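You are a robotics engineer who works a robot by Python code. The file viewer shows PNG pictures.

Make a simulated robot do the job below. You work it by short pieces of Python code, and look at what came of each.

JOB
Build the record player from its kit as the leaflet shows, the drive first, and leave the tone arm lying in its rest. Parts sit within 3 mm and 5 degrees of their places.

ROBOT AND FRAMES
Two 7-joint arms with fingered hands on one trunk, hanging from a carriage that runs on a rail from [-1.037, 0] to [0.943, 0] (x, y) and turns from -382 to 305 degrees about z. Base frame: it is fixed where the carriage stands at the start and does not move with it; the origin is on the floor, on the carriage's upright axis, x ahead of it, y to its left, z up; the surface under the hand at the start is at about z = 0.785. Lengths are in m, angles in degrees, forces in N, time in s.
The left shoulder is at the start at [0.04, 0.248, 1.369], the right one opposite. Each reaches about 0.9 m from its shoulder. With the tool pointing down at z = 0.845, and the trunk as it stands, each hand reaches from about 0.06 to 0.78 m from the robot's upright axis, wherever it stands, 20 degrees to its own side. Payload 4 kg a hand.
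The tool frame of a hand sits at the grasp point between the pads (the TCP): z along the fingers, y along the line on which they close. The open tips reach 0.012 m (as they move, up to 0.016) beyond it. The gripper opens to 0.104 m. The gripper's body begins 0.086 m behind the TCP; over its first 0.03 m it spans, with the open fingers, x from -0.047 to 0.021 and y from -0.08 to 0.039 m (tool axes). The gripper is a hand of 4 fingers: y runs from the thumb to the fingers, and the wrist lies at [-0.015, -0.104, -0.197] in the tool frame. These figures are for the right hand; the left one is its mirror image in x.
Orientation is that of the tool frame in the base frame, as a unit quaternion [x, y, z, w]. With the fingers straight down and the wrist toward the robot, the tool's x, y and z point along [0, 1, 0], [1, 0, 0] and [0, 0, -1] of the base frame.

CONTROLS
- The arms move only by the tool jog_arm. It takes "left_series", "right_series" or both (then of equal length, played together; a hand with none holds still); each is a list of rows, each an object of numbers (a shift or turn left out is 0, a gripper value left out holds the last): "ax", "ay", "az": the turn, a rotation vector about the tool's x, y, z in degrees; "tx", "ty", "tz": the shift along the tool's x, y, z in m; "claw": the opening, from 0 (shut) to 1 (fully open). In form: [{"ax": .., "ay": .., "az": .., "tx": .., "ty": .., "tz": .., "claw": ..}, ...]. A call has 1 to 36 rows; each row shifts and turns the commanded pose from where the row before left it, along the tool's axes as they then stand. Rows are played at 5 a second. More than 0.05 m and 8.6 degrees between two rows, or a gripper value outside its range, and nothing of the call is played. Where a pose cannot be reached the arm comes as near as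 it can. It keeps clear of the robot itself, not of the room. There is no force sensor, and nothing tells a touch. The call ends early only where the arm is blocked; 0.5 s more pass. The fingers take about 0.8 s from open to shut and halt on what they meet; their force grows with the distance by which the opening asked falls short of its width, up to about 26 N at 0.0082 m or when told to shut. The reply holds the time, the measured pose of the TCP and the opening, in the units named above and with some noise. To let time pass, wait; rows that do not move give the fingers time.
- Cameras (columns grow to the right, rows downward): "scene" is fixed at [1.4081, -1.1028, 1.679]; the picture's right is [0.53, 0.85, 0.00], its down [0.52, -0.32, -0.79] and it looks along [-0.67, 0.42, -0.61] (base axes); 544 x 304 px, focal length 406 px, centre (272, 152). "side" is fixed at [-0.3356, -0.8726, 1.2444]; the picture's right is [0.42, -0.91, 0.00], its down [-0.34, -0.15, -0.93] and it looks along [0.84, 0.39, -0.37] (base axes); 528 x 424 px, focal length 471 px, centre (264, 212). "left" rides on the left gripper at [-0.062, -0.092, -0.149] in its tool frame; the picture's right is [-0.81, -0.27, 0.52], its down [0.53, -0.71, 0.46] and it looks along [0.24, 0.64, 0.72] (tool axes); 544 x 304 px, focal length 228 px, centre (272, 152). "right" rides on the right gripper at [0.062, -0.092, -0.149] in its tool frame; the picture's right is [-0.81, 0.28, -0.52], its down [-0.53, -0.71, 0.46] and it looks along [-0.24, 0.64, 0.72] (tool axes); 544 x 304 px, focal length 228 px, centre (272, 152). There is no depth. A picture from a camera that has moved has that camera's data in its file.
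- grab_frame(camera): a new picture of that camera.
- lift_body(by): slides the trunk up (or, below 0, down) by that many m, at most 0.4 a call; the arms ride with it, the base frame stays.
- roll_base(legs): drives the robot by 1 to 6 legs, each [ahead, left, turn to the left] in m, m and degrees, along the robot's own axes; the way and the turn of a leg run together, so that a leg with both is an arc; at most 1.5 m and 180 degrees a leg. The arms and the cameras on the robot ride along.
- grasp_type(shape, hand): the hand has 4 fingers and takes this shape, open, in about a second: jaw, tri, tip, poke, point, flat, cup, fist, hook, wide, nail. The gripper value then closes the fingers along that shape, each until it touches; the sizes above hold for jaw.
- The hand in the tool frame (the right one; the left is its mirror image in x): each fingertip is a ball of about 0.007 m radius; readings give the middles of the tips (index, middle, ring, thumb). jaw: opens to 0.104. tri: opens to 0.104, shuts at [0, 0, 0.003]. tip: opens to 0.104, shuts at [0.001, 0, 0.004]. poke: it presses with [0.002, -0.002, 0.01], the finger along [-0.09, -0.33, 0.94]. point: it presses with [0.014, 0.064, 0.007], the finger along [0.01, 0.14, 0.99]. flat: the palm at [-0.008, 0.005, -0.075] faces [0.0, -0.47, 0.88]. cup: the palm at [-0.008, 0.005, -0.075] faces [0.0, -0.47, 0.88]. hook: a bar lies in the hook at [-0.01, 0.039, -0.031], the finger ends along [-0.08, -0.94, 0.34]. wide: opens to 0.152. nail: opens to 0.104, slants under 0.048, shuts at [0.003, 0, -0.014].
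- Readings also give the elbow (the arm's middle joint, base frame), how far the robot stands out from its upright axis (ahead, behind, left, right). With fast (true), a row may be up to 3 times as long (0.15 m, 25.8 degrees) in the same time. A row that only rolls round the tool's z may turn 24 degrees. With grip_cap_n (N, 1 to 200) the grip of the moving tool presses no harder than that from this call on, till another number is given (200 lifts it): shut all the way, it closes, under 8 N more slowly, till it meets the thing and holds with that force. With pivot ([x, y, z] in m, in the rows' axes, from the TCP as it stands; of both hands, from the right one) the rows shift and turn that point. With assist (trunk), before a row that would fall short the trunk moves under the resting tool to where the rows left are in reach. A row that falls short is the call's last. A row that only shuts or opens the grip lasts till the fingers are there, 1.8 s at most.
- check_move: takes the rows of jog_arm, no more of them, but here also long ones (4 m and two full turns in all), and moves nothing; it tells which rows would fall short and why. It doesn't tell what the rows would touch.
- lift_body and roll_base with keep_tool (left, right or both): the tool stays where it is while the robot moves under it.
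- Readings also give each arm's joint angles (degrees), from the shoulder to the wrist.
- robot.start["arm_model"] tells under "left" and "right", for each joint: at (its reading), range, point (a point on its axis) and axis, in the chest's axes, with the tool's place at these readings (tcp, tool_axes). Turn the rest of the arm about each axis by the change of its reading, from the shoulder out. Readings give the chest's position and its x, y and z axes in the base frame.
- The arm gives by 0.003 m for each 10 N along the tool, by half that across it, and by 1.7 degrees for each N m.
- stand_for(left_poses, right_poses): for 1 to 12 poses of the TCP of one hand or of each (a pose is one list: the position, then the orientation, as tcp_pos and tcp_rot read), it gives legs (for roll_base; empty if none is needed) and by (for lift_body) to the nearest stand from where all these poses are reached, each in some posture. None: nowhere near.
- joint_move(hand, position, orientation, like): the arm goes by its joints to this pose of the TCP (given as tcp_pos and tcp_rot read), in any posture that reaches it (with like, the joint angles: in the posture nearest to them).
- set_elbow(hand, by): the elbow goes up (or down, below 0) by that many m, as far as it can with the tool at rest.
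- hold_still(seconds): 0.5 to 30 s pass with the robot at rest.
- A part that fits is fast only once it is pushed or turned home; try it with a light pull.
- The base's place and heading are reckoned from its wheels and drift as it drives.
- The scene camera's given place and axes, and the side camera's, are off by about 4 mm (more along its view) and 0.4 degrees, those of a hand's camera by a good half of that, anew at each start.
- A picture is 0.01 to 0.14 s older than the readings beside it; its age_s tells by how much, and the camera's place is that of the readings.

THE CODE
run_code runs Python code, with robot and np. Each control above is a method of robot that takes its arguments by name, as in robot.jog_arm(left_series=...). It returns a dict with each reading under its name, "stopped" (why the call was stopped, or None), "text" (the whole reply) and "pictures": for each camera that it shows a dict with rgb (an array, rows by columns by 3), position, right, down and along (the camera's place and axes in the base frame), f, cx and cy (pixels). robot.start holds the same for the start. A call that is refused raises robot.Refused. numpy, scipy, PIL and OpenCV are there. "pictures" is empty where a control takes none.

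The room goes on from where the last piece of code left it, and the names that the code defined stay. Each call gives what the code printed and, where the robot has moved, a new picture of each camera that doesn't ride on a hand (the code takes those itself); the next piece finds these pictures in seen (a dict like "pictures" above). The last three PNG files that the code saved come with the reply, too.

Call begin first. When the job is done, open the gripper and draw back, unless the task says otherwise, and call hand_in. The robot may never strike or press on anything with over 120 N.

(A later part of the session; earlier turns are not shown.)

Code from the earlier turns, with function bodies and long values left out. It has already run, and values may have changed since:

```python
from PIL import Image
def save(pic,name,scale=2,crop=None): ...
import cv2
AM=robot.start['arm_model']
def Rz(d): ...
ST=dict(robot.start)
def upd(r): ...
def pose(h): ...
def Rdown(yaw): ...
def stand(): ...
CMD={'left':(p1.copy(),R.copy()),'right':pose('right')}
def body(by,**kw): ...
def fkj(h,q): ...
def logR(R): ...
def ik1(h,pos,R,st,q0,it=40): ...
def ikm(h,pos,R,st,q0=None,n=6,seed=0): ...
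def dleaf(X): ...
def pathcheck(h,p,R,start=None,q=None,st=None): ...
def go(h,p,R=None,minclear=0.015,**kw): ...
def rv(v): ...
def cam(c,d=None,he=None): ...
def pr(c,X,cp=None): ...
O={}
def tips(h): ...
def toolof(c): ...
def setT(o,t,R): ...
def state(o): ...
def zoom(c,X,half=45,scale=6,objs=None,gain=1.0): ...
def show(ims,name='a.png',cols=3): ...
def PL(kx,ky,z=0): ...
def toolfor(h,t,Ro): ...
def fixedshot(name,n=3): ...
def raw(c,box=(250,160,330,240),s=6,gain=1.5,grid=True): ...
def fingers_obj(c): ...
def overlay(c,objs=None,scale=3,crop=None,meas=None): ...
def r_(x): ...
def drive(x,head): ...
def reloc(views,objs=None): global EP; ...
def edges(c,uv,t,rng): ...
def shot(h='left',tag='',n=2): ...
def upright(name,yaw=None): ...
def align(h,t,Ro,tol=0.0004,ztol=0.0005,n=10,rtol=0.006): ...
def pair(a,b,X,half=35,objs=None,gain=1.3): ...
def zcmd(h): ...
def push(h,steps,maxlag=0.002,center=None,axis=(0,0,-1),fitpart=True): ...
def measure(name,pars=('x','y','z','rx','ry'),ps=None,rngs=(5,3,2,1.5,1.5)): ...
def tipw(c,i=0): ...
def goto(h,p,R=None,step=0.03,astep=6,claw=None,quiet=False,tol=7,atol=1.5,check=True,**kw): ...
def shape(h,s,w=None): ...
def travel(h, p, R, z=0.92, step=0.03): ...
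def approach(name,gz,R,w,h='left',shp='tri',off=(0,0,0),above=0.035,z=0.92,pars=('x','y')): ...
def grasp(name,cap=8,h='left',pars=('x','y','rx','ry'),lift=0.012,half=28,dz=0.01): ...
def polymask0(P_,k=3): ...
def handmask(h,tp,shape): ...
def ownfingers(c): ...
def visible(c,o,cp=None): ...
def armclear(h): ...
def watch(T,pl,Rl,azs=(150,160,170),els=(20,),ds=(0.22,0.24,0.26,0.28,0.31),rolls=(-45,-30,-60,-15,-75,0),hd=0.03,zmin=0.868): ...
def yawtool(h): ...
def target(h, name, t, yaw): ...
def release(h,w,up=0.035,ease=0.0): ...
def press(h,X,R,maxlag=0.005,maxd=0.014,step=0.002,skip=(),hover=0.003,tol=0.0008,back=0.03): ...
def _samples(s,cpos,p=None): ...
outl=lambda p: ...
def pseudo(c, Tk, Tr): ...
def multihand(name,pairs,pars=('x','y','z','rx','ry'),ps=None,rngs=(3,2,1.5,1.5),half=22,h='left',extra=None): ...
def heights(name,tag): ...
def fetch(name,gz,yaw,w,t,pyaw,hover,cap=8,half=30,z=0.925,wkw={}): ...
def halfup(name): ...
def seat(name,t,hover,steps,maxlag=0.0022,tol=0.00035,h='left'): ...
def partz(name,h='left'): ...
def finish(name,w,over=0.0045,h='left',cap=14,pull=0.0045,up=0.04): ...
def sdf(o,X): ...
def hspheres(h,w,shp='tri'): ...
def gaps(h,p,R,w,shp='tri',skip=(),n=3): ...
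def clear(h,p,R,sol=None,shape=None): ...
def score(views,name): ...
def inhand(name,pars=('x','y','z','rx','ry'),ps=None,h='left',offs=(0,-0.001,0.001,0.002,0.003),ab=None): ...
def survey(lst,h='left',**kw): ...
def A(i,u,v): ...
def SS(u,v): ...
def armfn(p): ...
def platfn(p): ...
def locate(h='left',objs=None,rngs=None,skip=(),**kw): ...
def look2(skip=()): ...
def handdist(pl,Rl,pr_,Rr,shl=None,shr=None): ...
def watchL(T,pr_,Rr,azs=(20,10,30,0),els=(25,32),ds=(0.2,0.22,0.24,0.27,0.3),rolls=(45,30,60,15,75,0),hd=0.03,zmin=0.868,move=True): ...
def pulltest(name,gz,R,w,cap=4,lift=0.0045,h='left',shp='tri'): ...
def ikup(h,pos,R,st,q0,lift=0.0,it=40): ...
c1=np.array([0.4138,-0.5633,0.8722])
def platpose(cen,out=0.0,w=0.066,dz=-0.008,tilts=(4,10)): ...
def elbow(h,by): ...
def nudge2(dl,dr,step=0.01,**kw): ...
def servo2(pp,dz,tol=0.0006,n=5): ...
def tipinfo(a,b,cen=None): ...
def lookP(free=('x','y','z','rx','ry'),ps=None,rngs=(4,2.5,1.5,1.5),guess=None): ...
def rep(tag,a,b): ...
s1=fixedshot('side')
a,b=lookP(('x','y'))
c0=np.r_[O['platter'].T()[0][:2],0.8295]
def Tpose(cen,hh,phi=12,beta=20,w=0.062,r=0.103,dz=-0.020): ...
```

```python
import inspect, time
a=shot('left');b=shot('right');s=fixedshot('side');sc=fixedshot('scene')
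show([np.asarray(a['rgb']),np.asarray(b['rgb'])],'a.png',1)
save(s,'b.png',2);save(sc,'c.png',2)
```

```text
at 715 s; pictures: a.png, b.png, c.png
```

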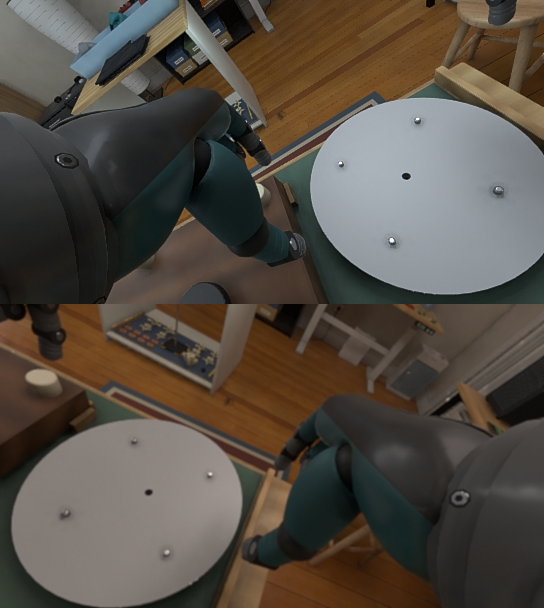

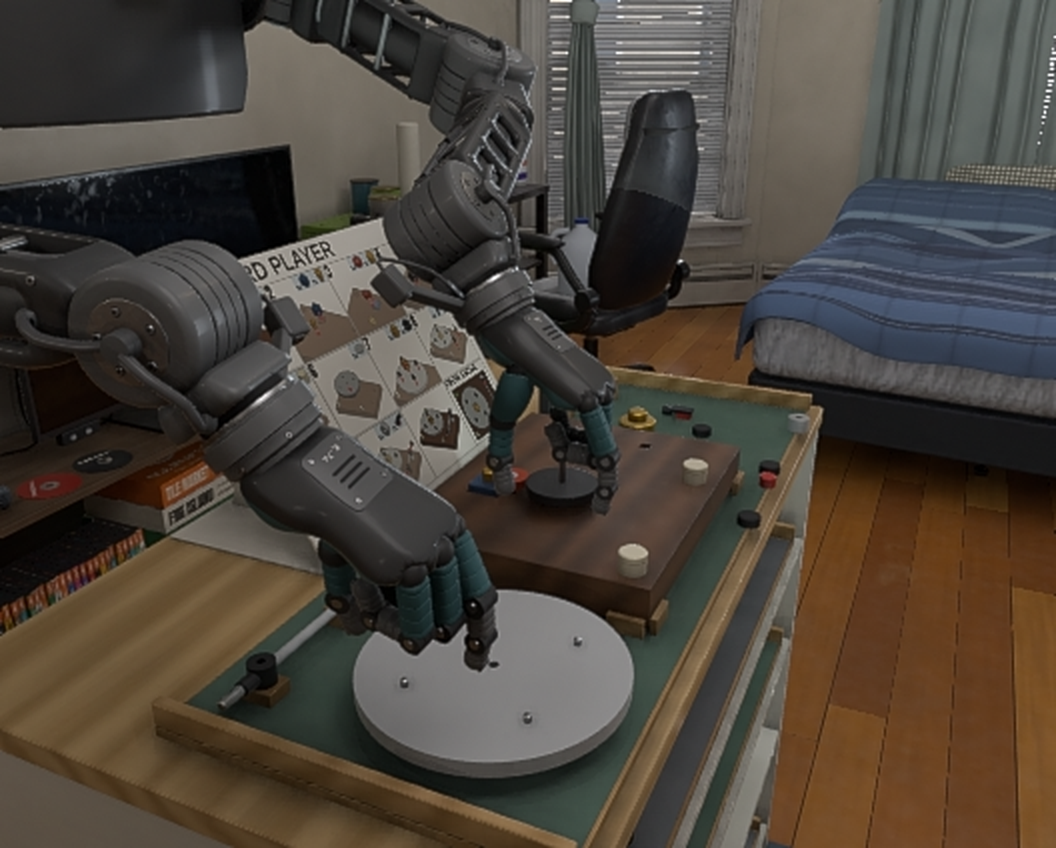

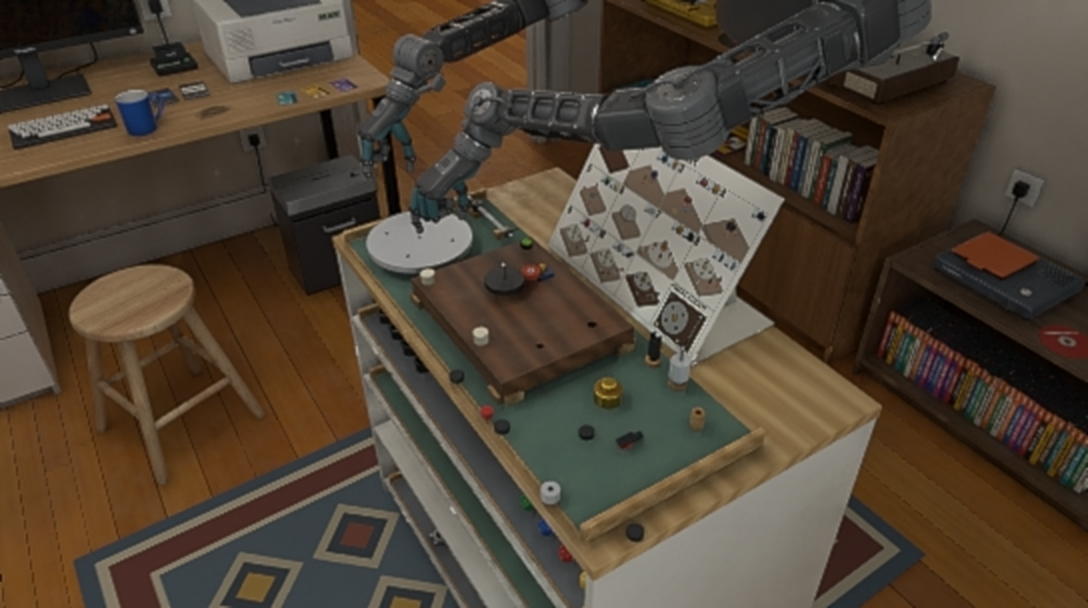

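```python
for k,o in O.items():
    if not hasattr(o,'hand'): print(k,o.on,np.round(o.T()[0],4))
print(c0,c1)
def Fpose(cen,hh,az,beta=37,w=0.03,r=0.098,dz=-0.022,xoff=0.0):
    out=np.array([np.cos(np.radians(az)),np.sin(np.radians(az)),0])
    R=Rdown(az)@rv([np.radians(beta),0,0])
    if R[2,1]>0: R=Rdown(az)@rv([-np.radians(beta),0,0])
    ft=np.array([xoff*(1 if hh=='left' else -1),w/2+0.007,0.004]);return np.array(cen)+out*r+[0,0,dz]-R@ft,R
p,R=Fpose(c0,'left',90);print(p,R,p+R@[0.015,-0.104,-0.197])
for az in range(0,360,15):
    p,R=Fpose(c0,'left',az,r=0.109);p1,R1=Fpose(c1,'left',az);p2,R2=Fpose(c1,'left',az,r=0.112)
    print(az,gaps('left',p,R,0.03,'tri',skip=('platter','tray','mat','table'),n=2),gaps('left',p1,R1,0.03,'tri',skip=('platter','plinth'),n=1),gaps('left',p2,R2,0.03,'tri',skip=('platter','plinth'),n=1))
```

```text
plinth True [ 0.459  -0.5632  0.839 ]
knobA True [ 0.5135 -0.665   0.8401]
knobB True [ 0.322  -0.6654  0.8393]
padA True [ 0.7399 -0.6153  0.795 ]
padB True [ 0.6628 -0.7142  0.795 ]
padC True [ 0.5287 -0.7202  0.795 ]
padD True [ 0.9129 -0.6573  0.785 ]
cap True [ 0.6257 -0.7193  0.795 ]
pulley True [ 0.4142 -0.486   0.8474]
cw True [ 0.8068 -0.7214  0.7952]
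idler True [ 0.4139 -0.5104  0.848 ]
weight True [ 0.6959 -0.5452  0.7949]
bearing True [ 0.4137 -0.5631  0.8194]
post True [ 0.7308 -0.4353  0.794 ]
stand True [ 0.8137 -0.4683  0.7952]
sub True [ 0.4138 -0.5634  0.8602]
rim True [ 0.8839 -0.5636  0.8139]
restring True [ 0.6688 -0.4354  0.795 ]
postring True [ 0.7307 -0.4355  0.795 ]
rest True [ 0.669  -0.4352  0.795 ]
head True [ 0.7854 -0.5628  0.8027]
motor True [ 0.4143 -0.4861  0.8178]
shaft True [ 0.4137 -0.487   0.8468]
platter True [ 0.1718 -0.6128  0.8295]
arm True [ 0.1088 -0.4532  0.8073]
lamp True [ 0.3219 -0.4632  0.8281]
riml True [ 0.049  -0.5633  0.8139]
blk1 True [ 0.1089 -0.4555  0.795 ]
blk2 True [ 0.2088 -0.4533  0.795 ]
[ 0.1718 -0.6128  0.8295] [ 0.4138 -0.5633  0.8722]
[ 0.1718 -0.5299  0.8239] [[-1.      0.     -0.    ]
 [ 0.      0.7986 -0.6018]
 [ 0.     -0.6018 -0.7986]] [ 0.1568 -0.4944  1.0439]
0 [('plinth', -21.0), ('knobB', 20.9)] [('sub', 25.7)] [('sub', 38.3)]
15 [('plinth', -20.9), ('sub', 40.4)] [('sub', 25.7)] [('sub', 38.3)]
30 [('plinth', -13.8), ('lamp', 30.4)] [('sub', 25.7)] [('sub', 38.4)]
45 [('plinth', 4.5), ('arm', 32.1)] [('sub', 25.8)] [('idler', 35.7)]
60 [('arm', 14.4), ('blk2', 15.1)] [('idler', 17.9)] [('idler', 24.4)]
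75 [('arm', 5.8), ('blk2', 6.4)] [('motor', -1.6)] [('motor', 11.6)]
90 [('arm', 3.6), ('blk2', 16.9)] [('motor', -0.8)] [('pulley', 12.1)]
105 [('arm', 5.6), ('blk1', 11.7)] [('motor', -1.3)] [('motor', 11.7)]
120 [('arm', 7.9), ('blk1', 14.5)] [('lamp', 10.4)] [('lamp', 5.9)]
135 [('riml', 6.4), ('blk1', 36.9)] [('lamp', 6.0)] [('lamp', -0.0)]
150 [('riml', -4.0), ('arm', 68.5)] [('lamp', 17.3)] [('lamp', 14.4)]
165 [('riml', -7.1), ('blk1', 104.3)] [('sub', 26.2)] [('sub', 38.7)]
180 [('riml', -9.0), ('blk1', 132.9)] [('sub', 26.2)] [('sub', 38.7)]
195 [('riml', -7.4), ('blk1', 159.0)] [('sub', 26.2)] [('knobB', 37.3)]
210 [('riml', -4.3), ('blk1', 176.7)] [('knobB', 10.3)] [('knobB', 11.3)]
225 [('riml', 5.9), ('plinth', 172.5)] [('knobB', -0.2)] [('knobB', -4.7)]
240 [('riml', 30.6), ('plinth', 157.1)] [('knobB', 3.7)] [('knobB', 0.2)]
255 [('riml', 66.8), ('plinth', 137.6)] [('sub', 26.0)] [('knobB', 33.3)]
270 [('riml', 100.2), ('plinth', 106.5)] [('sub', 25.9)] [('sub', 38.5)]
285 [('plinth', 72.6), ('knobB', 90.4)] [('sub', 25.9)] [('knobA', 29.6)]
300 [('plinth', 36.9), ('knobB', 56.4)] [('knobA', 9.3)] [('knobA', 7.2)]
315 [('plinth', -0.0), ('knobB', 19.5)] [('knobA', 0.9)] [('knobA', -5.0)]
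330 [('knobB', -16.9), ('plinth', -15.5)] [('knobA', 11.8)] [('knobA', 9.7)]
345 [('plinth', -21.0), ('knobB', -16.7)] [('sub', 25.7)] [('sub', 38.3)]
at 715 s; pictures: none, as the robot has not moved
```

```python
for az in (60,63,66,69,72,108,111,114,117,120):
  for hb,hf in (('left','right'),) if az<90 else (('right','left'),):
    row=[]
    for hh,a_ in((hb,az),(hf,az+180)):
        p,R=Fpose(c0,hh,a_,r=0.109);p1,R1=Fpose(c1,hh,a_);p2,R2=Fpose(c1,hh,a_,r=0.112)
        row+=gaps(hh,p,R,0.03,'tri',skip=('platter',),n=1)+gaps(hh,p1,R1,0.03,'tri',skip=('platter','plinth'),n=1)+gaps(hh,p2,R2,0.03,'tri',skip=('platter','plinth'),n=1)
    print(az,row)
def fclear(o):
    T=np.linspace(0,1,10)[:,None];Y=o[2]*T+o[3]*(1-T);return float((dleaf(Y)-(0.055+0.025*T[:,0])).min())
t0=time.time();RES=[]
import itertools
def shoulder(hh,st):
    return Rz(st[1])@np.array([0.04,0.2483*(1 if hh=='left' else -1),0])+[st[0],0,st[2]]
for az,azl,azr in ((66,66,246),(114,294,114),(66,246,66),(114,114,294)):
    P={hh:[Fpose(cc,hh,a_) for cc in(c0,c1+[0,0,0.04])] for hh,a_ in(('left',azl),('right',azr))}
    L=[]
    for x in np.arange(-0.1,0.7,0.05):
        for hd in range(-140,-39,10):
            for cz in(1.2,1.25,1.3):
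                st=(x,hd,cz);d=[np.linalg.norm(p+R@[0.015*(1 if hh=='left' else -1),-0.104,-0.197]-shoulder(hh,st)) for hh in P for p,R in P[hh]]
                L.append((round(max(d),3),round(x,2),hd,cz))
    L.sort();print(azl,azr,L[:8])
q=np.array(AM['left']['point']);print(np.linalg.norm(q[1]-q[3]),np.linalg.norm(q[3]-q[5]))
```

```text
60 [('arm', 14.4), ('idler', 17.9), ('idler', 24.4), ('riml', 21.3), ('knobB', 3.7), ('knobB', 0.2)]
63 [('arm', 11.4), ('motor', 13.8), ('motor', 22.4), ('riml', 25.8), ('knobB', 8.6), ('knobB', 6.5)]
66 [('arm', 9.4), ('motor', 9.0), ('motor', 18.5), ('riml', 31.3), ('knobB', 10.3), ('knobB', 11.2)]
69 [('blk2', 7.4), ('motor', 4.5), ('motor', 15.2), ('riml', 37.4), ('knobB', 12.4), ('knobB', 14.4)]
72 [('blk2', 6.9), ('motor', 0.5), ('motor', 12.8), ('riml', 43.9), ('knobB', 16.2), ('knobB', 19.1)]
108 [('arm', 4.4), ('motor', 0.6), ('motor', 12.8), ('plinth', 65.5), ('knobA', 21.1), ('knobA', 23.3)]
111 [('arm', 5.7), ('motor', 4.4), ('motor', 15.1), ('plinth', 58.4), ('knobA', 16.2), ('knobA', 17.5)]
114 [('arm', 4.6), ('motor', 8.9), ('lamp', 16.6), ('plinth', 51.2), ('knobA', 12.4), ('knobA', 12.8)]
117 [('arm', 5.0), ('motor', 13.6), ('lamp', 11.0), ('plinth', 44.0), ('knobA', 10.0), ('knobA', 9.8)]
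120 [('arm', 7.9), ('lamp', 10.4), ('lamp', 5.9), ('plinth', 36.9), ('knobA', 9.3), ('knobA', 7.2)]
66 246 [(np.float64(0.638), np.float64(0.25), -70, 1.2), (np.float64(0.648), np.float64(0.15), -60, 1.2), (np.float64(0.65), np.float64(0.2), -60, 1.2), (np.float64(0.652), np.float64(0.25), -70, 1.25), (np.float64(0.655), np.float64(0.15), -60, 1.25), (np.float64(0.655), np.float64(0.3), -80, 1.2), (np.float64(0.656), np.float64(0.1), -50, 1.2), (np.float64(0.658), np.float64(0.35), -80, 1.2)]
294 114 [(np.float64(0.634), np.float64(0.3), -120, 1.2), (np.float64(0.647), np.float64(0.35), -130, 1.2), (np.float64(0.648), np.float64(0.3), -120, 1.25), (np.float64(0.648), np.float64(0.4), -130, 1.2), (np.float64(0.653), np.float64(0.3), -130, 1.2), (np.float64(0.654), np.float64(0.25), -120, 1.2), (np.float64(0.656), np.float64(0.25), -110, 1.2), (np.float64(0.656), np.float64(0.35), -120, 1.2)]
246 66 [(np.float64(0.686), np.float64(0.35), -130, 1.2), (np.float64(0.691), np.float64(0.3), -120, 1.2), (np.float64(0.693), np.float64(0.35), -130, 1.25), (np.float64(0.693), np.float64(0.4), -140, 1.2), (np.float64(0.694), np.float64(0.45), -140, 1.2), (np.float64(0.702), np.float64(0.3), -120, 1.25), (np.float64(0.703), np.float64(0.4), -130, 1.2), (np.float64(0.704), np.float64(0.35), -130, 1.3)]
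114 294 [(np.float64(0.699), np.float64(0.25), -70, 1.2), (np.float64(0.7), np.float64(0.2), -60, 1.2), (np.float64(0.705), np.float64(0.05), -40, 1.2), (np.float64(0.706), np.float64(0.15), -50, 1.2), (np.float64(0.71), np.float64(0.25), -70, 1.25), (np.float64(0.711), np.float64(0.1), -50, 1.2), (np.float64(0.713), np.float64(0.2), -60, 1.25), (np.float64(0.713), np.float64(0.3), -80, 1.2)]
0.32593180268270844 0.35286440738618
at 715 s; pictures: none, as the robot has not moved
```

```python
def aclear(hh,q,st):
    a,b,J,pts=fkj(hh,q);pts=pts@Rz(st[1]).T+[st[0],0,st[2]]
    T=np.linspace(0,1,10)[:,None];Y=pts[3]*T+pts[5]*(1-T);U=pts[1]*T+pts[3]*(1-T)
    return float(min((dleaf(Y)-(0.055+0.025*T[:,0])).min(),(dleaf(U)-0.07).min())),pts
def manifold(hh,p,R,st,q0,step=6,n=60):
    rg=np.array(AM[hh]['range']);Rc=Rz(st[1]);c=np.array([st[0],0,st[2]]);pp=Rc.T@(p-c);Rr=Rc.T@R;out=[]
    for sg in(1,-1):
        q=np.array(q0,float);nprev=None;seq=[]
        for k in range(n):
            for _ in range(2):
                a,b,J,pts=fkj(hh,q);q=q+np.degrees(np.linalg.pinv(J,1e-3)@np.r_[pp-a,logR(Rr@b.T)])
            m=np.min(np.minimum(q-rg[:,0],rg[:,1]-q))
            if m<0: break
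            cl,pts=aclear(hh,q,st);seq.append((round(float(m),1),round(cl,3),q.copy(),pts[3]))
            nv=np.linalg.svd(J)[2][-1]
            nv=nv*(sg if nprev is None else np.sign(nv@nprev));nprev=nv;q=q+nv*step
        out=seq[::-1]+out if sg==-1 else seq[1:]
    return out
def bestsol(hh,p,R,st,n=8):
    S_=ikm(hh,p,R,st,n=n);fam={}
    for o in S_:
        k=(o[1][5]>0,o[1][6]>0)
        if k not in fam: fam[k]=o
    res=[]
    for k,o in fam.items():
        M=manifold(hh,p,R,st,o[1])
        if M:
            b=max(M,key=lambda m:min(m[0]/400,m[1]));res.append((b[0],b[1],np.round(b[2]).astype(int).tolist(),np.round(b[3],2).tolist()))
    return sorted(res,key=lambda m:-min(m[0]/400,m[1]))
t0=time.time()
for azl,azr,sts in((66,246,[(0.25,-70,1.22),(0.15,-60,1.24)]),(294,114,[(0.3,-120,1.22),(0.37,-128,1.24)])):
    for st in sts:
        print('---',azl,azr,st)
        for hh,a_ in(('left',azl),('right',azr)):
            for cc in(c0,c1):
                p,R=Fpose(cc,hh,a_);print(hh,bestsol(hh,p,R,st)[:2])
print(time.time()-t0)
```

```text
--- 66 246 (0.25, -70, 1.22)
left [(1.2, 0.01, [75, -22, -104, 48, 85, -75, -152], [0.45, -0.27, 1.14]), (1.2, 0.009, [75, -22, -104, 48, -95, 75, 28], [0.45, -0.27, 1.14])]
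left [(31.0, 0.073, [95, 19, -116, 91, -86, 65, 27], [0.68, -0.22, 1.23]), (19.1, 0.057, [90, 21, -110, 91, 89, -70, -153], [0.69, -0.22, 1.21])]
right [(44.7, 0.236, [79, 41, -102, 57, 94, -70, 60], [-0.06, -0.43, 1.17]), (44.3, 0.236, [78, 41, -99, 57, -89, 71, -120], [-0.06, -0.43, 1.16])]
right [(36.8, 0.179, [80, 14, -94, 47, 87, -78, 78], [0.09, -0.44, 1.16]), (36.7, 0.179, [80, 14, -94, 47, -93, 78, -102], [0.09, -0.44, 1.16])]
--- 66 246 (0.15, -60, 1.24)
left [(2.3, 0.006, [73, -21, -104, 47, -97, 74, 16], [0.4, -0.22, 1.15]), (1.9, 0.01, [74, -21, -106, 47, 86, -72, -164], [0.4, -0.22, 1.15])]
left [(26.6, 0.065, [94, 13, -120, 78, -79, 62, 8], [0.59, -0.17, 1.25]), (2.1, -0.052, [43, 6, -45, 78, 34, -106, 170], [0.51, -0.11, 1.02])]
right [(46.9, 0.301, [76, 46, -100, 63, 90, -68, 72], [-0.11, -0.47, 1.18]), (46.2, 0.301, [75, 46, -98, 63, -91, 69, -108], [-0.11, -0.47, 1.17])]
right [(34.1, 0.214, [76, 11, -88, 36, 83, -78, 80], [0.08, -0.45, 1.16]), (34.0, 0.212, [75, 11, -86, 36, -100, 79, -100], [0.08, -0.45, 1.16])]
--- 294 114 (0.3, -120, 1.22)
left [(33.6, 0.084, [84, 29, -113, 50, -77, 67, -107], [0.46, -0.48, 1.18]), (33.1, 0.085, [84, 29, -114, 50, 104, -66, 73], [0.46, -0.48, 1.18])]
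left [(38.0, 0.092, [89, 73, -109, 89, -90, 70, -109], [0.69, -0.42, 1.21]), (39.5, 0.091, [88, 73, -107, 89, 89, -70, 71], [0.7, -0.42, 1.21])]
right [(18.6, 0.173, [70, -4, -90, 59, -108, 81, 11], [-0.04, -0.2, 1.11]), (4.8, 0.181, [81, -6, -108, 59, 90, -71, -167], [-0.04, -0.21, 1.16])]
right []
--- 294 114 (0.37, -128, 1.24)
left [(42.2, 0.102, [78, 32, -105, 48, 97, -68, 78], [0.48, -0.5, 1.17]), (40.7, 0.103, [79, 31, -106, 48, -82, 67, -102], [0.48, -0.5, 1.18])]
left [(44.6, 0.111, [81, 77, -102, 93, -94, 69, -101], [0.73, -0.45, 1.22]), (45.5, 0.111, [80, 77, -102, 93, 86, -69, 79], [0.73, -0.45, 1.22])]
right [(10.8, 0.128, [69, -12, -92, 44, -106, 77, -4], [0.05, -0.17, 1.13]), (5.2, 0.094, [53, -17, -55, 44, 33, -90, 167], [0.09, -0.15, 1.07])]
right []
5.987682104110718
at 715 s; pictures: none, as the robot has not moved
```

```python
t0=time.time()
def famsol(hh,p,R,st,q0):
    o=ik1(hh,p,R,st,q0,it=30)
    if o is None: return None
    M=manifold(hh,p,R,st,o[1],step=8,n=14)
    if not M: return None
    b=max(M,key=lambda m:min(m[0]/400,m[1]));return (b[0],b[1],np.round(b[2]).astype(int).tolist(),np.round(b[3],2).tolist())
QL=[90,21,-110,91,89,-70,-153];QR=[79,41,-102,57,94,-70,60]
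for cc,czs in((c0,(1.22,1.28)),(c1,(1.27,1.33))):
    L=[]
    for hd in(-60,-70,-80,-90):
        for dx in(-0.25,-0.18,-0.11,-0.04,0.03):
            for cz in czs:
                st=(cc[0]+dx,hd,cz)
                l=famsol('left',*Fpose(cc,'left',65),st,QL);r=famsol('right',*Fpose(cc,'right',245),st,QR) if l else None
                if l and r: L.append((round(min(l[0]/400,l[1],r[0]/400,r[1]),3),np.round(st,2).tolist(),l,r))
    L.sort(key=lambda a:-a[0])
    for x in L[:7]: print(x)
    print()
print(time.time()-t0)
```

```text
(0.058, [0.2, -80.0, 1.22], (23.1, 0.06, [84, 0, -111, 71, 91, -68, -143], [0.48, -0.32, 1.17]), (26.3, 0.228, [64, 8, -44, 28, 42, -85, 47], [-0.0, -0.38, 1.1]))
(0.044, [0.13, -70.0, 1.22], (17.5, 0.053, [86, -5, -116, 67, 97, -65, -154], [0.44, -0.27, 1.19]), (43.3, 0.313, [80, 25, -104, 46, 96, -71, 66], [-0.09, -0.44, 1.16]))
(0.037, [0.13, -70.0, 1.28], (15.0, 0.064, [79, -7, -117, 59, 93, -63, -157], [0.42, -0.27, 1.2]), (31.0, 0.26, [54, 9, -26, 33, 26, -83, 51], [-0.03, -0.4, 1.11]))
(0.035, [0.06, -70.0, 1.22], (13.8, 0.042, [85, 6, -112, 72, 92, -67, -158], [0.42, -0.26, 1.18]), (25.3, 0.298, [66, 7, -50, 27, 47, -84, 59], [-0.07, -0.41, 1.1]))
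(0.023, [0.2, -70.0, 1.22], (9.2, 0.032, [81, -14, -110, 57, 92, -71, -152], [0.45, -0.27, 1.16]), (43.5, 0.27, [78, 36, -98, 54, 91, -72, 64], [-0.08, -0.44, 1.16]))
(0.019, [0.2, -70.0, 1.28], (7.5, 0.023, [67, -15, -101, 48, 76, -72, -157], [0.44, -0.25, 1.16]), (42.7, 0.285, [73, 30, -101, 45, 94, -66, 60], [-0.05, -0.43, 1.19]))
(0.013, [0.13, -60.0, 1.22], (5.2, 0.015, [80, -18, -110, 52, 92, -71, -164], [0.4, -0.23, 1.16]), (44.6, 0.308, [78, 45, -99, 64, 90, -70, 74], [-0.12, -0.47, 1.16]))

(0.086, [0.37, -80.0, 1.27], (34.5, 0.093, [83, 16, -109, 91, 82, -69, -137], [0.74, -0.3, 1.22]), (37.2, 0.136, [72, 14, -88, 46, 79, -77, 68], [0.14, -0.39, 1.17]))
(0.077, [0.37, -80.0, 1.33], (32.8, 0.103, [76, 14, -111, 84, 77, -65, -139], [0.73, -0.29, 1.24]), (30.7, 0.148, [68, 8, -90, 33, 81, -70, 62], [0.18, -0.38, 1.21]))
(0.073, [0.44, -80.0, 1.27], (29.2, 0.08, [77, 6, -104, 83, 79, -74, -135], [0.76, -0.31, 1.19]), (43.7, 0.131, [78, 25, -100, 56, 89, -71, 67], [0.15, -0.4, 1.2]))
(0.07, [0.44, -80.0, 1.33], (28.1, 0.072, [66, 5, -99, 76, 69, -74, -139], [0.75, -0.29, 1.19]), (43.3, 0.148, [68, 20, -91, 46, 81, -70, 63], [0.17, -0.39, 1.21]))
(0.065, [0.37, -70.0, 1.27], (25.9, 0.073, [82, 3, -109, 80, 85, -70, -145], [0.72, -0.26, 1.21]), (44.4, 0.163, [78, 33, -100, 65, 88, -71, 78], [0.11, -0.44, 1.21]))
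(0.064, [0.44, -90.0, 1.27], (41.5, 0.103, [77, 19, -103, 93, 77, -74, -128], [0.77, -0.35, 1.19]), (25.4, 0.089, [73, 2, -86, 30, 78, -77, 54], [0.21, -0.35, 1.17]))
(0.06, [0.37, -70.0, 1.33], (23.8, 0.083, [74, 1, -110, 73, 80, -67, -148], [0.7, -0.25, 1.23]), (48.4, 0.191, [71, 29, -98, 56, 85, -67, 74], [0.13, -0.43, 1.23]))

7.933943748474121
at 715 s; pictures: none, as the robot has not moved
```

```python
st=stand();print(st)
for x,hd in [(st[0]+(0.18-st[0])*t,st[1]) for t in np.linspace(0,1,5)]+[(0.18,v) for v in(-92,-85,-77)]:
    print(round(x,2),round(hd),[round(aclear(k,ST[k+'_joint angles'],(x,hd,st[2]+0.04))[0],3) for k in('left','right')])
body(0.04)
drive(0.18,-77)
print(pose('left')[0],pose('right')[0],ST['left_elbow'],ST['right_elbow'])
```

```text
(0.4502, np.float64(-100.1423980005508), 1.3223)
0.45 -100 [0.153, 0.244]
0.38 -100 [0.151, 0.306]
0.32 -100 [0.15, 0.356]
0.25 -100 [0.149, 0.404]
0.18 -100 [0.148, 0.452]
0.18 -92 [0.133, 0.431]
0.18 -85 [0.12, 0.411]
0.18 -77 [0.108, 0.385]
stand (0.1817, np.float64(-77.09643106830778), 1.359)
[ 0.2597 -0.6317  0.9599] [ 0.0665 -0.7172  0.9615] [0.4903, -0.2798, 1.2397] [-0.1989, -0.3405, 1.2048]
at 719 s; pictures: scene, side
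```

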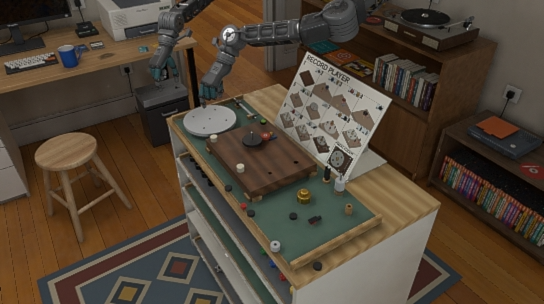

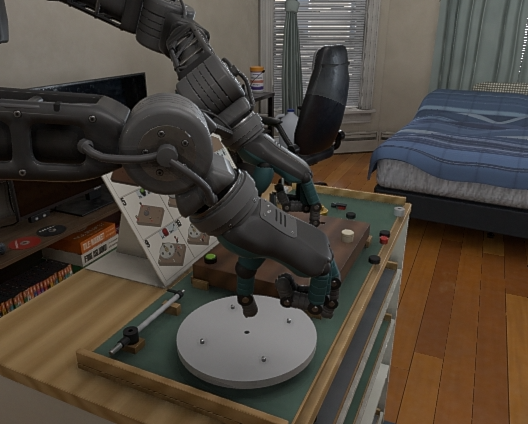

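```python
a=shot('left');b=shot('right');fingers_obj(a);fingers_obj(b)
reloc([a,b])
show([overlay(a,None,1.5),overlay(b,None,1.5)],'a.png',1)
shape('left','tri',0.03);shape('right','tri',0.03)
print(tips('left'),tips('right'))
DZ=0.129
pl,Rl=Fpose(c0,'left',65,r=0.112);prr,Rr=Fpose(c0,'right',245,r=0.112)
R1=Fpose(c0,'left',293)[1];R2=Fpose(c0,'left',359)[1]
seq=[(np.array([0.25,-0.56,0.955]),R1),(np.array([0.235,-0.535,0.955]),R2),(pl+[0,0,DZ],Rl)]
s_=CMD['left'];q=ST['left_joint angles']
for p,R in seq:
    r=pathcheck('left',p,R,start=s_,q=q);print(r,handdist(p,R,*CMD['right']));s_=(p,R);q=r[3]
print(pathcheck('right',prr+[0,0,DZ],Rr),handdist(pl,Rl,prr,Rr))
```

```text
EP mm,deg [ 0.9016 -0.1703] 0.09170175440034976 [([-0.6, 0.5, 0.2], [-0.09, 0.0, -0.04]), ([0.6, -0.5, -1.2], [0.1, -0.01, 0.01])]
[[-0.008   0.0221  0.0039]
 [ 0.0091  0.0225  0.0044]
 [ 0.0253 -0.0075 -0.0556]
 [ 0.0002 -0.0219  0.0033]] [[ 0.0089  0.0222  0.0054]
 [-0.0091  0.0219  0.0037]
 [-0.0249 -0.0072 -0.0551]
 [ 0.0002 -0.0223  0.0035]]
(0.104, 0.931, 19.6, array([ 68.,  -3., -81.,  44.,  67., -81.,  58.])) 0.07837329365716067
(0.089, 0.931, 22.4, array([ 64.,   8., -82.,  70.,  65., -85., 137.])) 0.12894433130583888
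None 0.120271912705328
Traceback (most recent call last):
  File "code116", line 12, in <module>
    r=pathcheck('left',p,R,start=s_,q=q);print(r,handdist(p,R,*CMD['right']));s_=(p,R);q=r[3]
                                                                                         ~^^^
TypeError: 'NoneType' object is not subscriptable
at 725 s; pictures: scene, side, a.png
```

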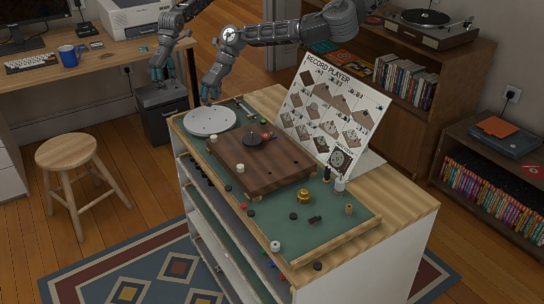

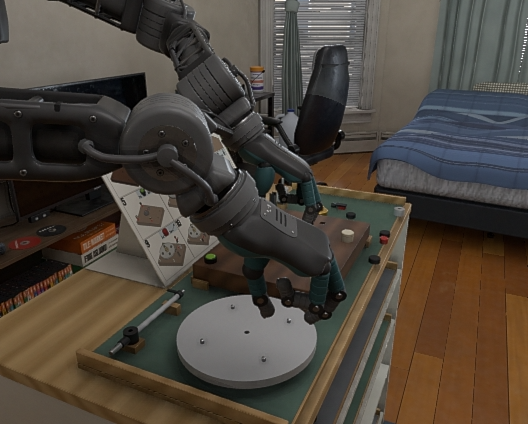

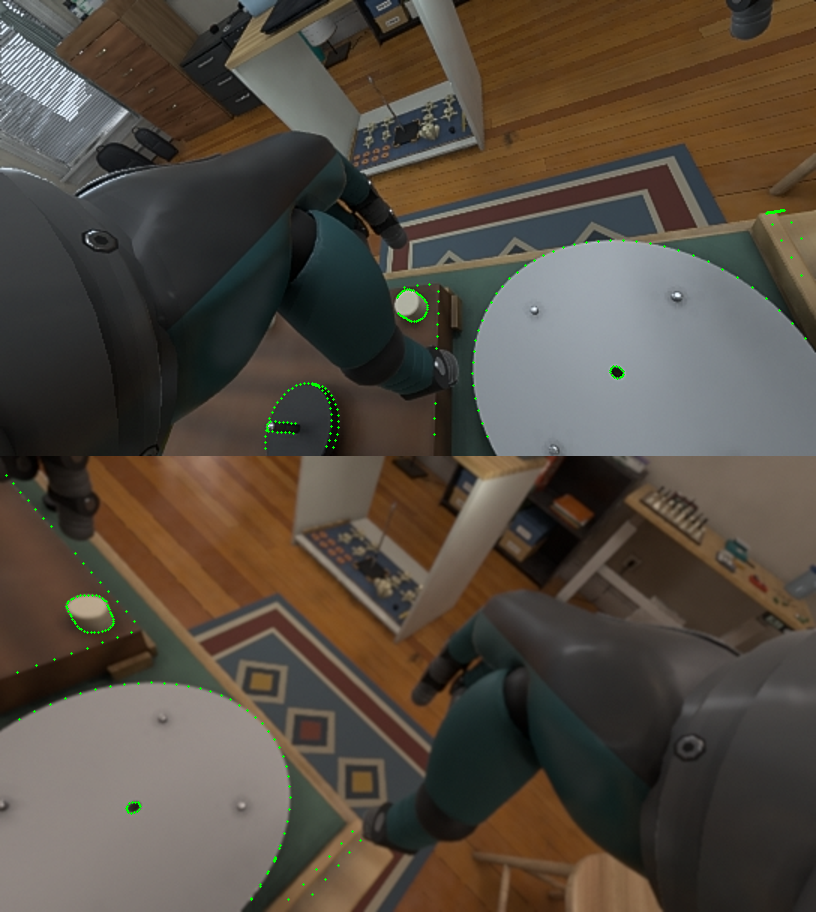

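```python
seq=[(np.array([0.25,-0.55,0.955]),Fpose(c0,'left',280)[1])]+[(np.array([0.24,-0.535,0.955]),Fpose(c0,'left',a_)[1]) for a_ in(208,136)]+[(pl+[0,0,DZ],Rl)]
s_=CMD['left'];q=ST['left_joint angles']
for p,R in seq:
    r=pathcheck('left',p,R,start=s_,q=q);print(r,handdist(p,R,*CMD['right']));s_=(p,R);q=r[3]
print(pathcheck('right',prr+[0,0,DZ],Rr),handdist(pl,Rl,prr,Rr))
for p,R in seq:
    go('left',p,R);print(ST['left_joint angles'],ST['left_elbow'],armclear('left'))
```

```text
(0.105, 0.931, 19.7, array([ 68.,  -3., -82.,  46.,  68., -81.,  46.])) 0.07618780539041642
(0.117, 0.931, 14.6, array([ 69.,  -8., -86.,  46.,  70., -80., -20.])) 0.08071819617890501
(0.114, 0.931, 15.0, array([ 69.,  -2., -90.,  61.,  71., -81., -82.])) 0.09273975689162539
(0.115, 0.929, 21.9, array([  73.,    4.,  -97.,   73.,   76.,  -77., -146.])) 0.120271912705328
(0.295, 0.929, 18.9, array([ 69.,   9., -64.,  21.,  62., -79.,  48.])) 0.13513189210185872
left at [ 0.2518 -0.5504  0.9538] err mm/deg [ 1.8 -0.4 -1.2] [ 0.1  0.1 -0.1] w 0.0313
[67.4, -3.2, -81.3, 45.7, 66.9, -81.2, 45.9] [0.4538, -0.2837, 1.2418] 0.111
left at [ 0.2394 -0.5359  0.955 ] err mm/deg [-0.6 -0.9  0. ] [-0.2  0.1 -0.1] w 0.0313
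[68.9, -8.3, -87.3, 45.3, 70.8, -79.4, -20.2] [0.4235, -0.2869, 1.2473] 0.122
left at [ 0.2406 -0.5347  0.9546] err mm/deg [ 0.6  0.3 -0.4] [-0.2 -0.1 -0.1] w 0.0313
[70.3, -1.9, -92.5, 61.7, 73.1, -79.3, -81.2] [0.4605, -0.2893, 1.247] 0.122
left at [ 0.2155 -0.5243  0.9545] err mm/deg [2.8 0.7 1.6] [-0.3 -0.2 -0.1] w 0.0313
[73.4, 4.0, -98.4, 73.8, 76.0, -76.5, -145.4] [0.4946, -0.2895, 1.262] 0.134
at 735 s; pictures: scene, side
```

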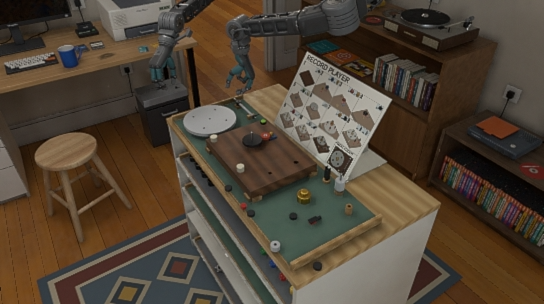

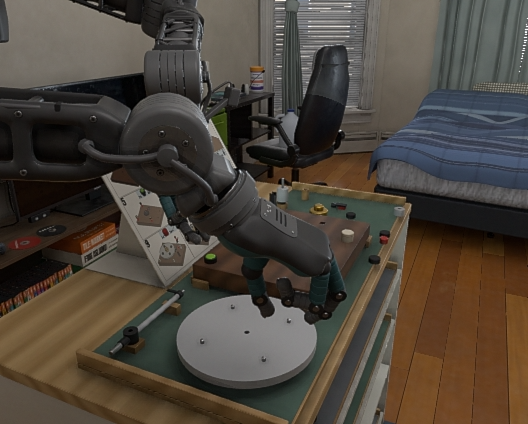

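```python
go('right',prr+[0,0,DZ],Rr);print(ST['right_joint angles'],ST['right_elbow'])
a=shot('left');b=shot('right');s=fixedshot('side')
fingers_obj(a);fingers_obj(b)
show([overlay(a,None,1.6),overlay(b,None,1.6)],'a.png',1)
save(s,'b.png',3,crop=(120,120,440,400))
```

```text
right at [ 0.132  -0.6991  0.9496] err mm/deg [ 1.1  1.4 -3.3] [-0.  -0.3  0.1] w 0.0308
[68.0, 8.7, -58.3, 21.3, 56.6, -79.2, 47.5] [-0.0014, -0.3982, 1.2555]
at 737 s; pictures: scene, side, a.png, b.png
```

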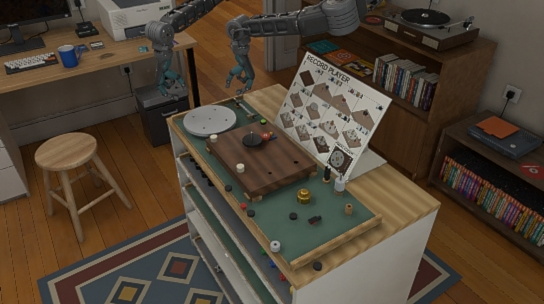

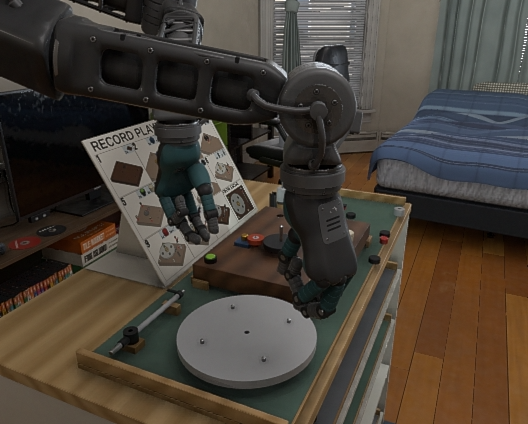

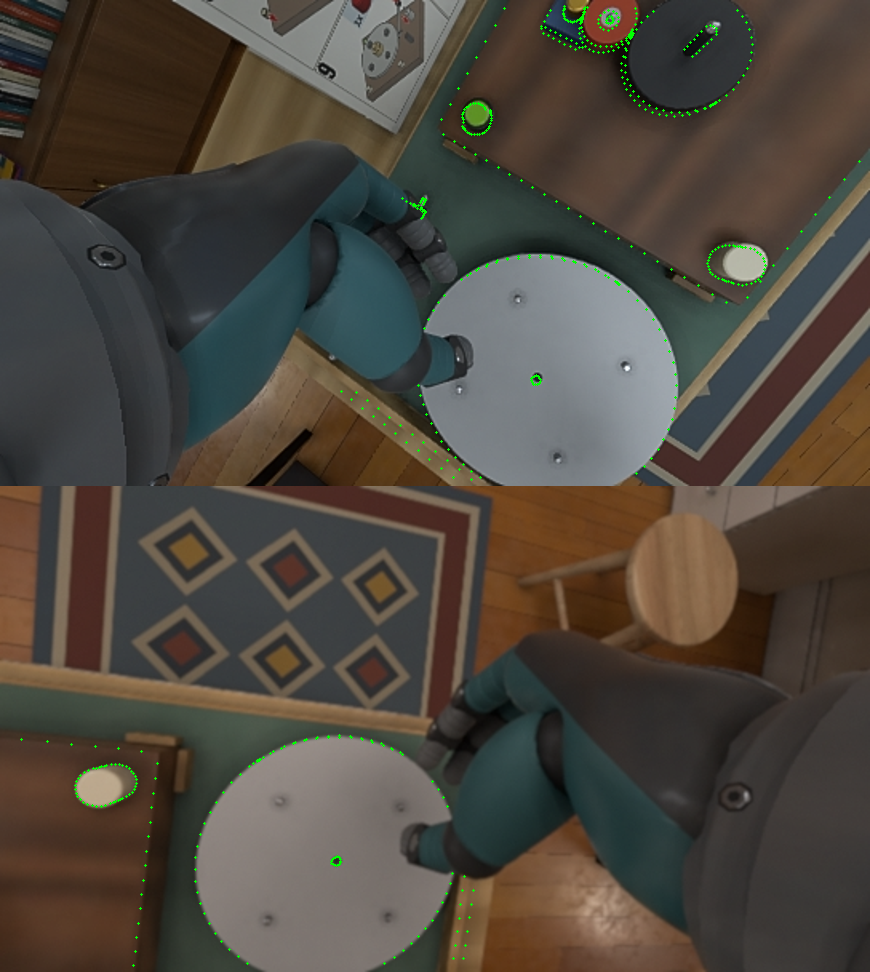

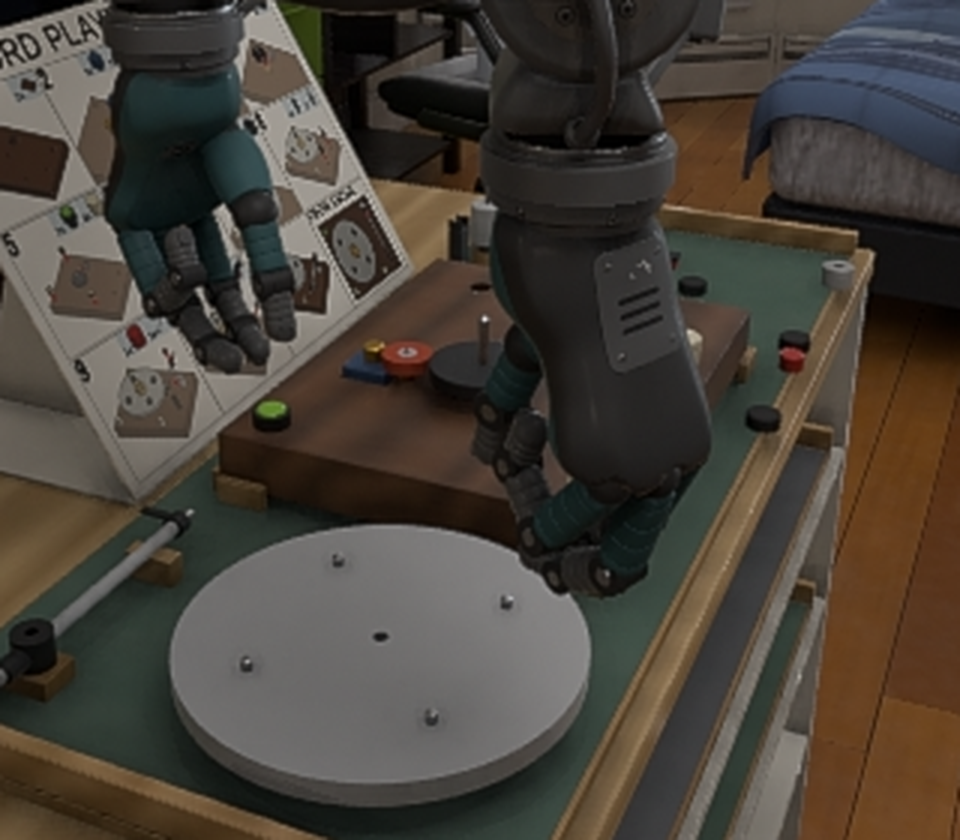

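```python
a,b=look2()
pt,Rt=toolof(b);print(pt,pt-pose('right')[0],toolof(a)[0]-pose('left')[0])
s=fixedshot('side',6)
u=pr(s,pt);x0,y0=int(u[0]-45),int(u[1]-50);sc_=9
im=np.array(Image.fromarray((255*(s['rgb']/255.)**(1/1.7)).astype(np.uint8)).crop((x0,y0,x0+100,y0+90)).resize((900,810),Image.BICUBIC))
for t in tips('right'):
    v=(pr(s,pt+Rt@t)-[x0,y0])*sc_;cv2.circle(im,(int(v[0]),int(v[1])),4,(255,0,0),-1)
for yy in np.arange(-0.03,0.071,0.01):
    for zz in np.arange(-0.07,0.011,0.01):
        v=(pr(s,pt+Rt@[-0.009,yy,zz])-[x0,y0])*sc_;cv2.circle(im,(int(v[0]),int(v[1])),2 if abs(yy)+abs(zz)>1e-6 else 5,(0,255,0) if abs(yy)>1e-6 and abs(zz)>1e-6 else (255,255,0),-1)
save(im,'a.png',1);print(x0,y0)
```

```text
[ 0.1347 -0.6984  0.9502] [0.0027 0.0007 0.0006] [-0.001  -0.0012  0.0007]
250 234
at 737 s; pictures: a.png
```

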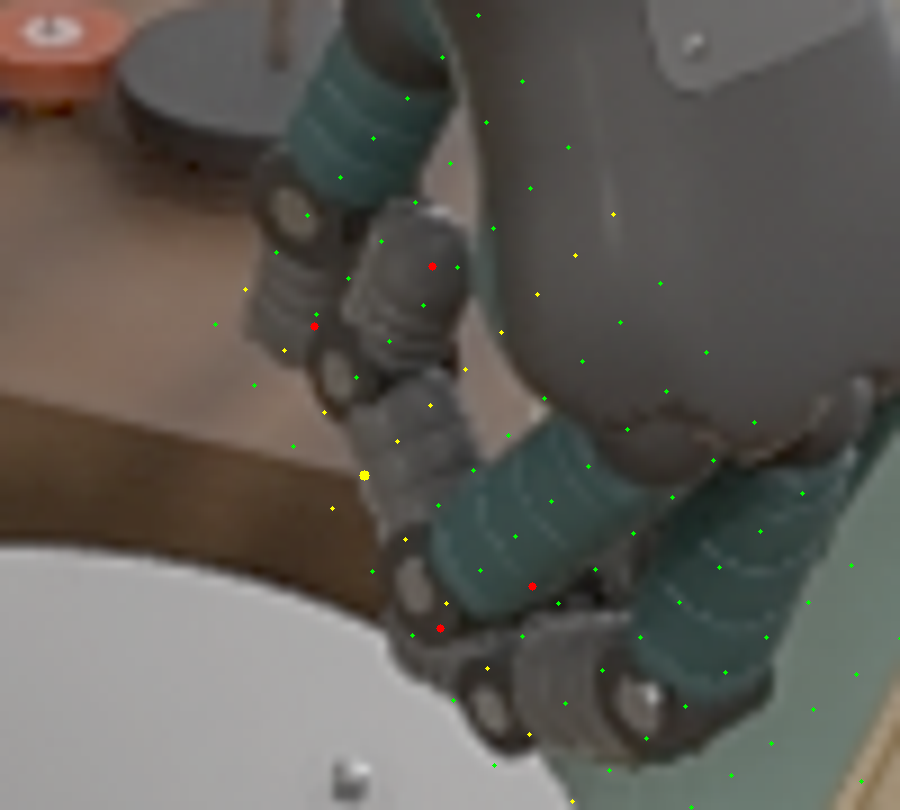

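```python
def onplane(c,u,v,xt):
    p,R=cam(c);d=R@np.array([(u-c['cx'])/c['f'],(v-c['cy'])/c['f'],1]);o=Rt.T@(p-pt);d=Rt.T@d;return o+d*(xt-o[0])/d[0]
for nm,(u,v),xt in(('midDIP',(490,710),-0.0155),('midPIP',(640,705),-0.0165),('ringPIP',(412,583),-0.033),('ringDIP',(338,375),-0.032),('thumbIP',(288,212),-0.008),('ringtip',(412,255),-0.025),('thumbtip',(295,322),0)):
    X=onplane(s,x0+u/9,y0+v/9,xt);t=tips('right')[1];d=Rt@(X-t);out=np.array([np.cos(np.radians(245)),np.sin(np.radians(245)),0])
    print(nm,np.round(X*1000,1),'rel. to middle tip: out %.1f up %.1f'%(d@out*1000,d[2]*1000))
```

```text
midDIP [-15.5  35.5  -4.3] rel. to middle tip: out 15.6 up -1.9
midPIP [-16.5  47.5 -32. ] rel. to middle tip: out 42.0 up 12.9
ringPIP [-33.  21. -28.] rel. to middle tip: out 18.5 up 25.7
ringDIP [-32.   -4.4 -36.8] rel. to middle tip: out 3.6 up 48.1
thumbIP [ -8.  -32.9 -15.7] rel. to middle tip: out -31.9 up 48.6
ringtip [-25.  -10.1 -53.2] rel. to middle tip: out 8.9 up 64.6
thumbtip [  0.  -24.9   6.4] rel. to middle tip: out -38.9 up 26.1
at 737 s; pictures: none, as the robot has not moved
```

```python
def hspheres(h,w,shp='tri'):
    sx=1 if h=='left' else -1;y=w/2+0.007;S_=[]
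    def cap(a,b,r0,r1,n=5):
        for t in np.linspace(0,1,n): S_.append(np.r_[np.array(a)*(1-t)+np.array(b)*t,r0+(r1-r0)*t])
    xs={'tri':(-0.009,0.009),'tip':(0,),'jaw':(-0.006,0.011,0.0275)}[shp]
    th=np.radians(np.interp(y,[0.007,0.022,0.04,0.06],[65,55,35,15]))
    for x in xs:
        tp=np.array([x,y,0.004 if x<0.02 else 0]);d=tp+0.0195*np.array([0,np.sin(th),-np.cos(th)]);m=np.array([x,0.038+0.5*y,-0.035]);k=np.array([x,0.03+0.1*y,-0.075])
        cap(tp,d,0.0073,0.0083,4);cap(d,m,0.0083,0.0095);cap(m,k,0.0095,0.012)
    for x in{'tri':(0.026,),'tip':(0.009,0.026),'jaw':()}[shp]: cap([x,-0.007,-0.055],[x,-0.002,-0.04],0.008,0.008,3);cap([x,-0.002,-0.04],[x,0.0235,-0.031],0.008,0.0095);cap([x,0.0235,-0.031],[x,0.03,-0.075],0.01,0.012)
    tp=np.array([0,-y,0.003]);j=tp+[0,-0.008,-0.021];k=np.array([0.002,-0.024-0.45*y,-0.058]);cap(tp,j,0.0075,0.01);cap(j,k,0.01,0.014);cap(k,[0,-0.035,-0.10],0.016,0.026)
    cap([0.012,0.0,-0.09],[0.015,-0.06,-0.15],0.036,0.045);S_+=[[-0.062,-0.092,-0.149,0.03],[0.015,-0.104,-0.197,0.058]]
    S_=np.array(S_);S_[:,0]*=sx;return S_
AZ={'left':65,'right':245};WP=0.039
PATH=[(0.110,0.0),(0.110,-0.012),(0.108,-0.018),(0.103,-0.0225),(0.095,-0.0225)]
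for hh in AZ:
    for r_,dz in PATH:
        print(hh,r_,dz,gaps(hh,*Fpose(c0,hh,AZ[hh],w=WP,r=r_,dz=dz),WP,'tri',n=3),gaps(hh,*Fpose(c1,hh,AZ[hh],w=WP,r=r_,dz=dz),WP,'tri',skip=('platter',),n=2))
elbow('left',0.04)
upd(robot.jog_arm(left_series=[{'claw':WP/0.104}],right_series=[{'claw':WP/0.104}],grip_cap_n=200))
print(tips('left'),tips('right'))
st=stand();print([round(aclear(k,ST[k+'_joint angles'],(st[0],st[1],1.225))[0],3) for k in AZ])
```

```text
left 0.11 0.0 [('platter', 3.2), ('arm', 18.4), ('blk2', 21.3)] [('plinth', 26.0), ('motor', 28.6)]
left 0.11 -0.012 [('platter', 3.2), ('arm', 8.7), ('blk2', 12.5)] [('plinth', 14.0), ('motor', 21.4)]
left 0.108 -0.018 [('platter', 3.1), ('arm', 6.3), ('blk2', 9.5)] [('plinth', 8.0), ('motor', 17.7)]
left 0.103 -0.0225 [('platter', 2.7), ('blk2', 8.6), ('arm', 8.7)] [('plinth', 3.5), ('motor', 13.4)]
left 0.095 -0.0225 [('platter', 2.7), ('blk2', 11.5), ('arm', 16.2)] [('plinth', 3.5), ('motor', 9.5)]
right 0.11 0.0 [('platter', 3.2), ('riml', 47.4), ('plinth', 150.4)] [('knobB', 17.1), ('plinth', 25.7)]
right 0.11 -0.012 [('platter', 3.2), ('riml', 41.3), ('plinth', 149.1)] [('knobB', 11.4), ('plinth', 13.7)]
right 0.108 -0.018 [('platter', 3.1), ('riml', 38.3), ('plinth', 148.0)] [('plinth', 7.7), ('knobB', 10.7)]
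right 0.103 -0.0225 [('platter', 2.7), ('riml', 37.8), ('plinth', 145.8)] [('plinth', 3.2), ('knobB', 10.4)]
right 0.095 -0.0225 [('platter', 2.7), ('riml', 40.8), ('plinth', 142.4)] [('plinth', 3.2), ('knobB', 10.7)]
left [82.6, 1.6, -110.7, 73.9, 88.0, -67.9, -143.8] [0.4852, -0.3027, 1.3051] 0.17 (array([ 3.2,  0.7, -0.4]), array([-0.3, -0.3,  0. ]))
[[-0.0081  0.0278  0.0035]
 [ 0.0092  0.0275  0.0039]
 [ 0.0253 -0.0075 -0.0556]
 [ 0.0003 -0.0276  0.0024]] [[ 0.0092  0.0268  0.0046]
 [-0.0092  0.0258  0.0041]
 [-0.0249 -0.0072 -0.0551]
 [ 0.0003 -0.0273  0.0032]]
[0.054, 0.242]
at 739 s; pictures: scene, side
```

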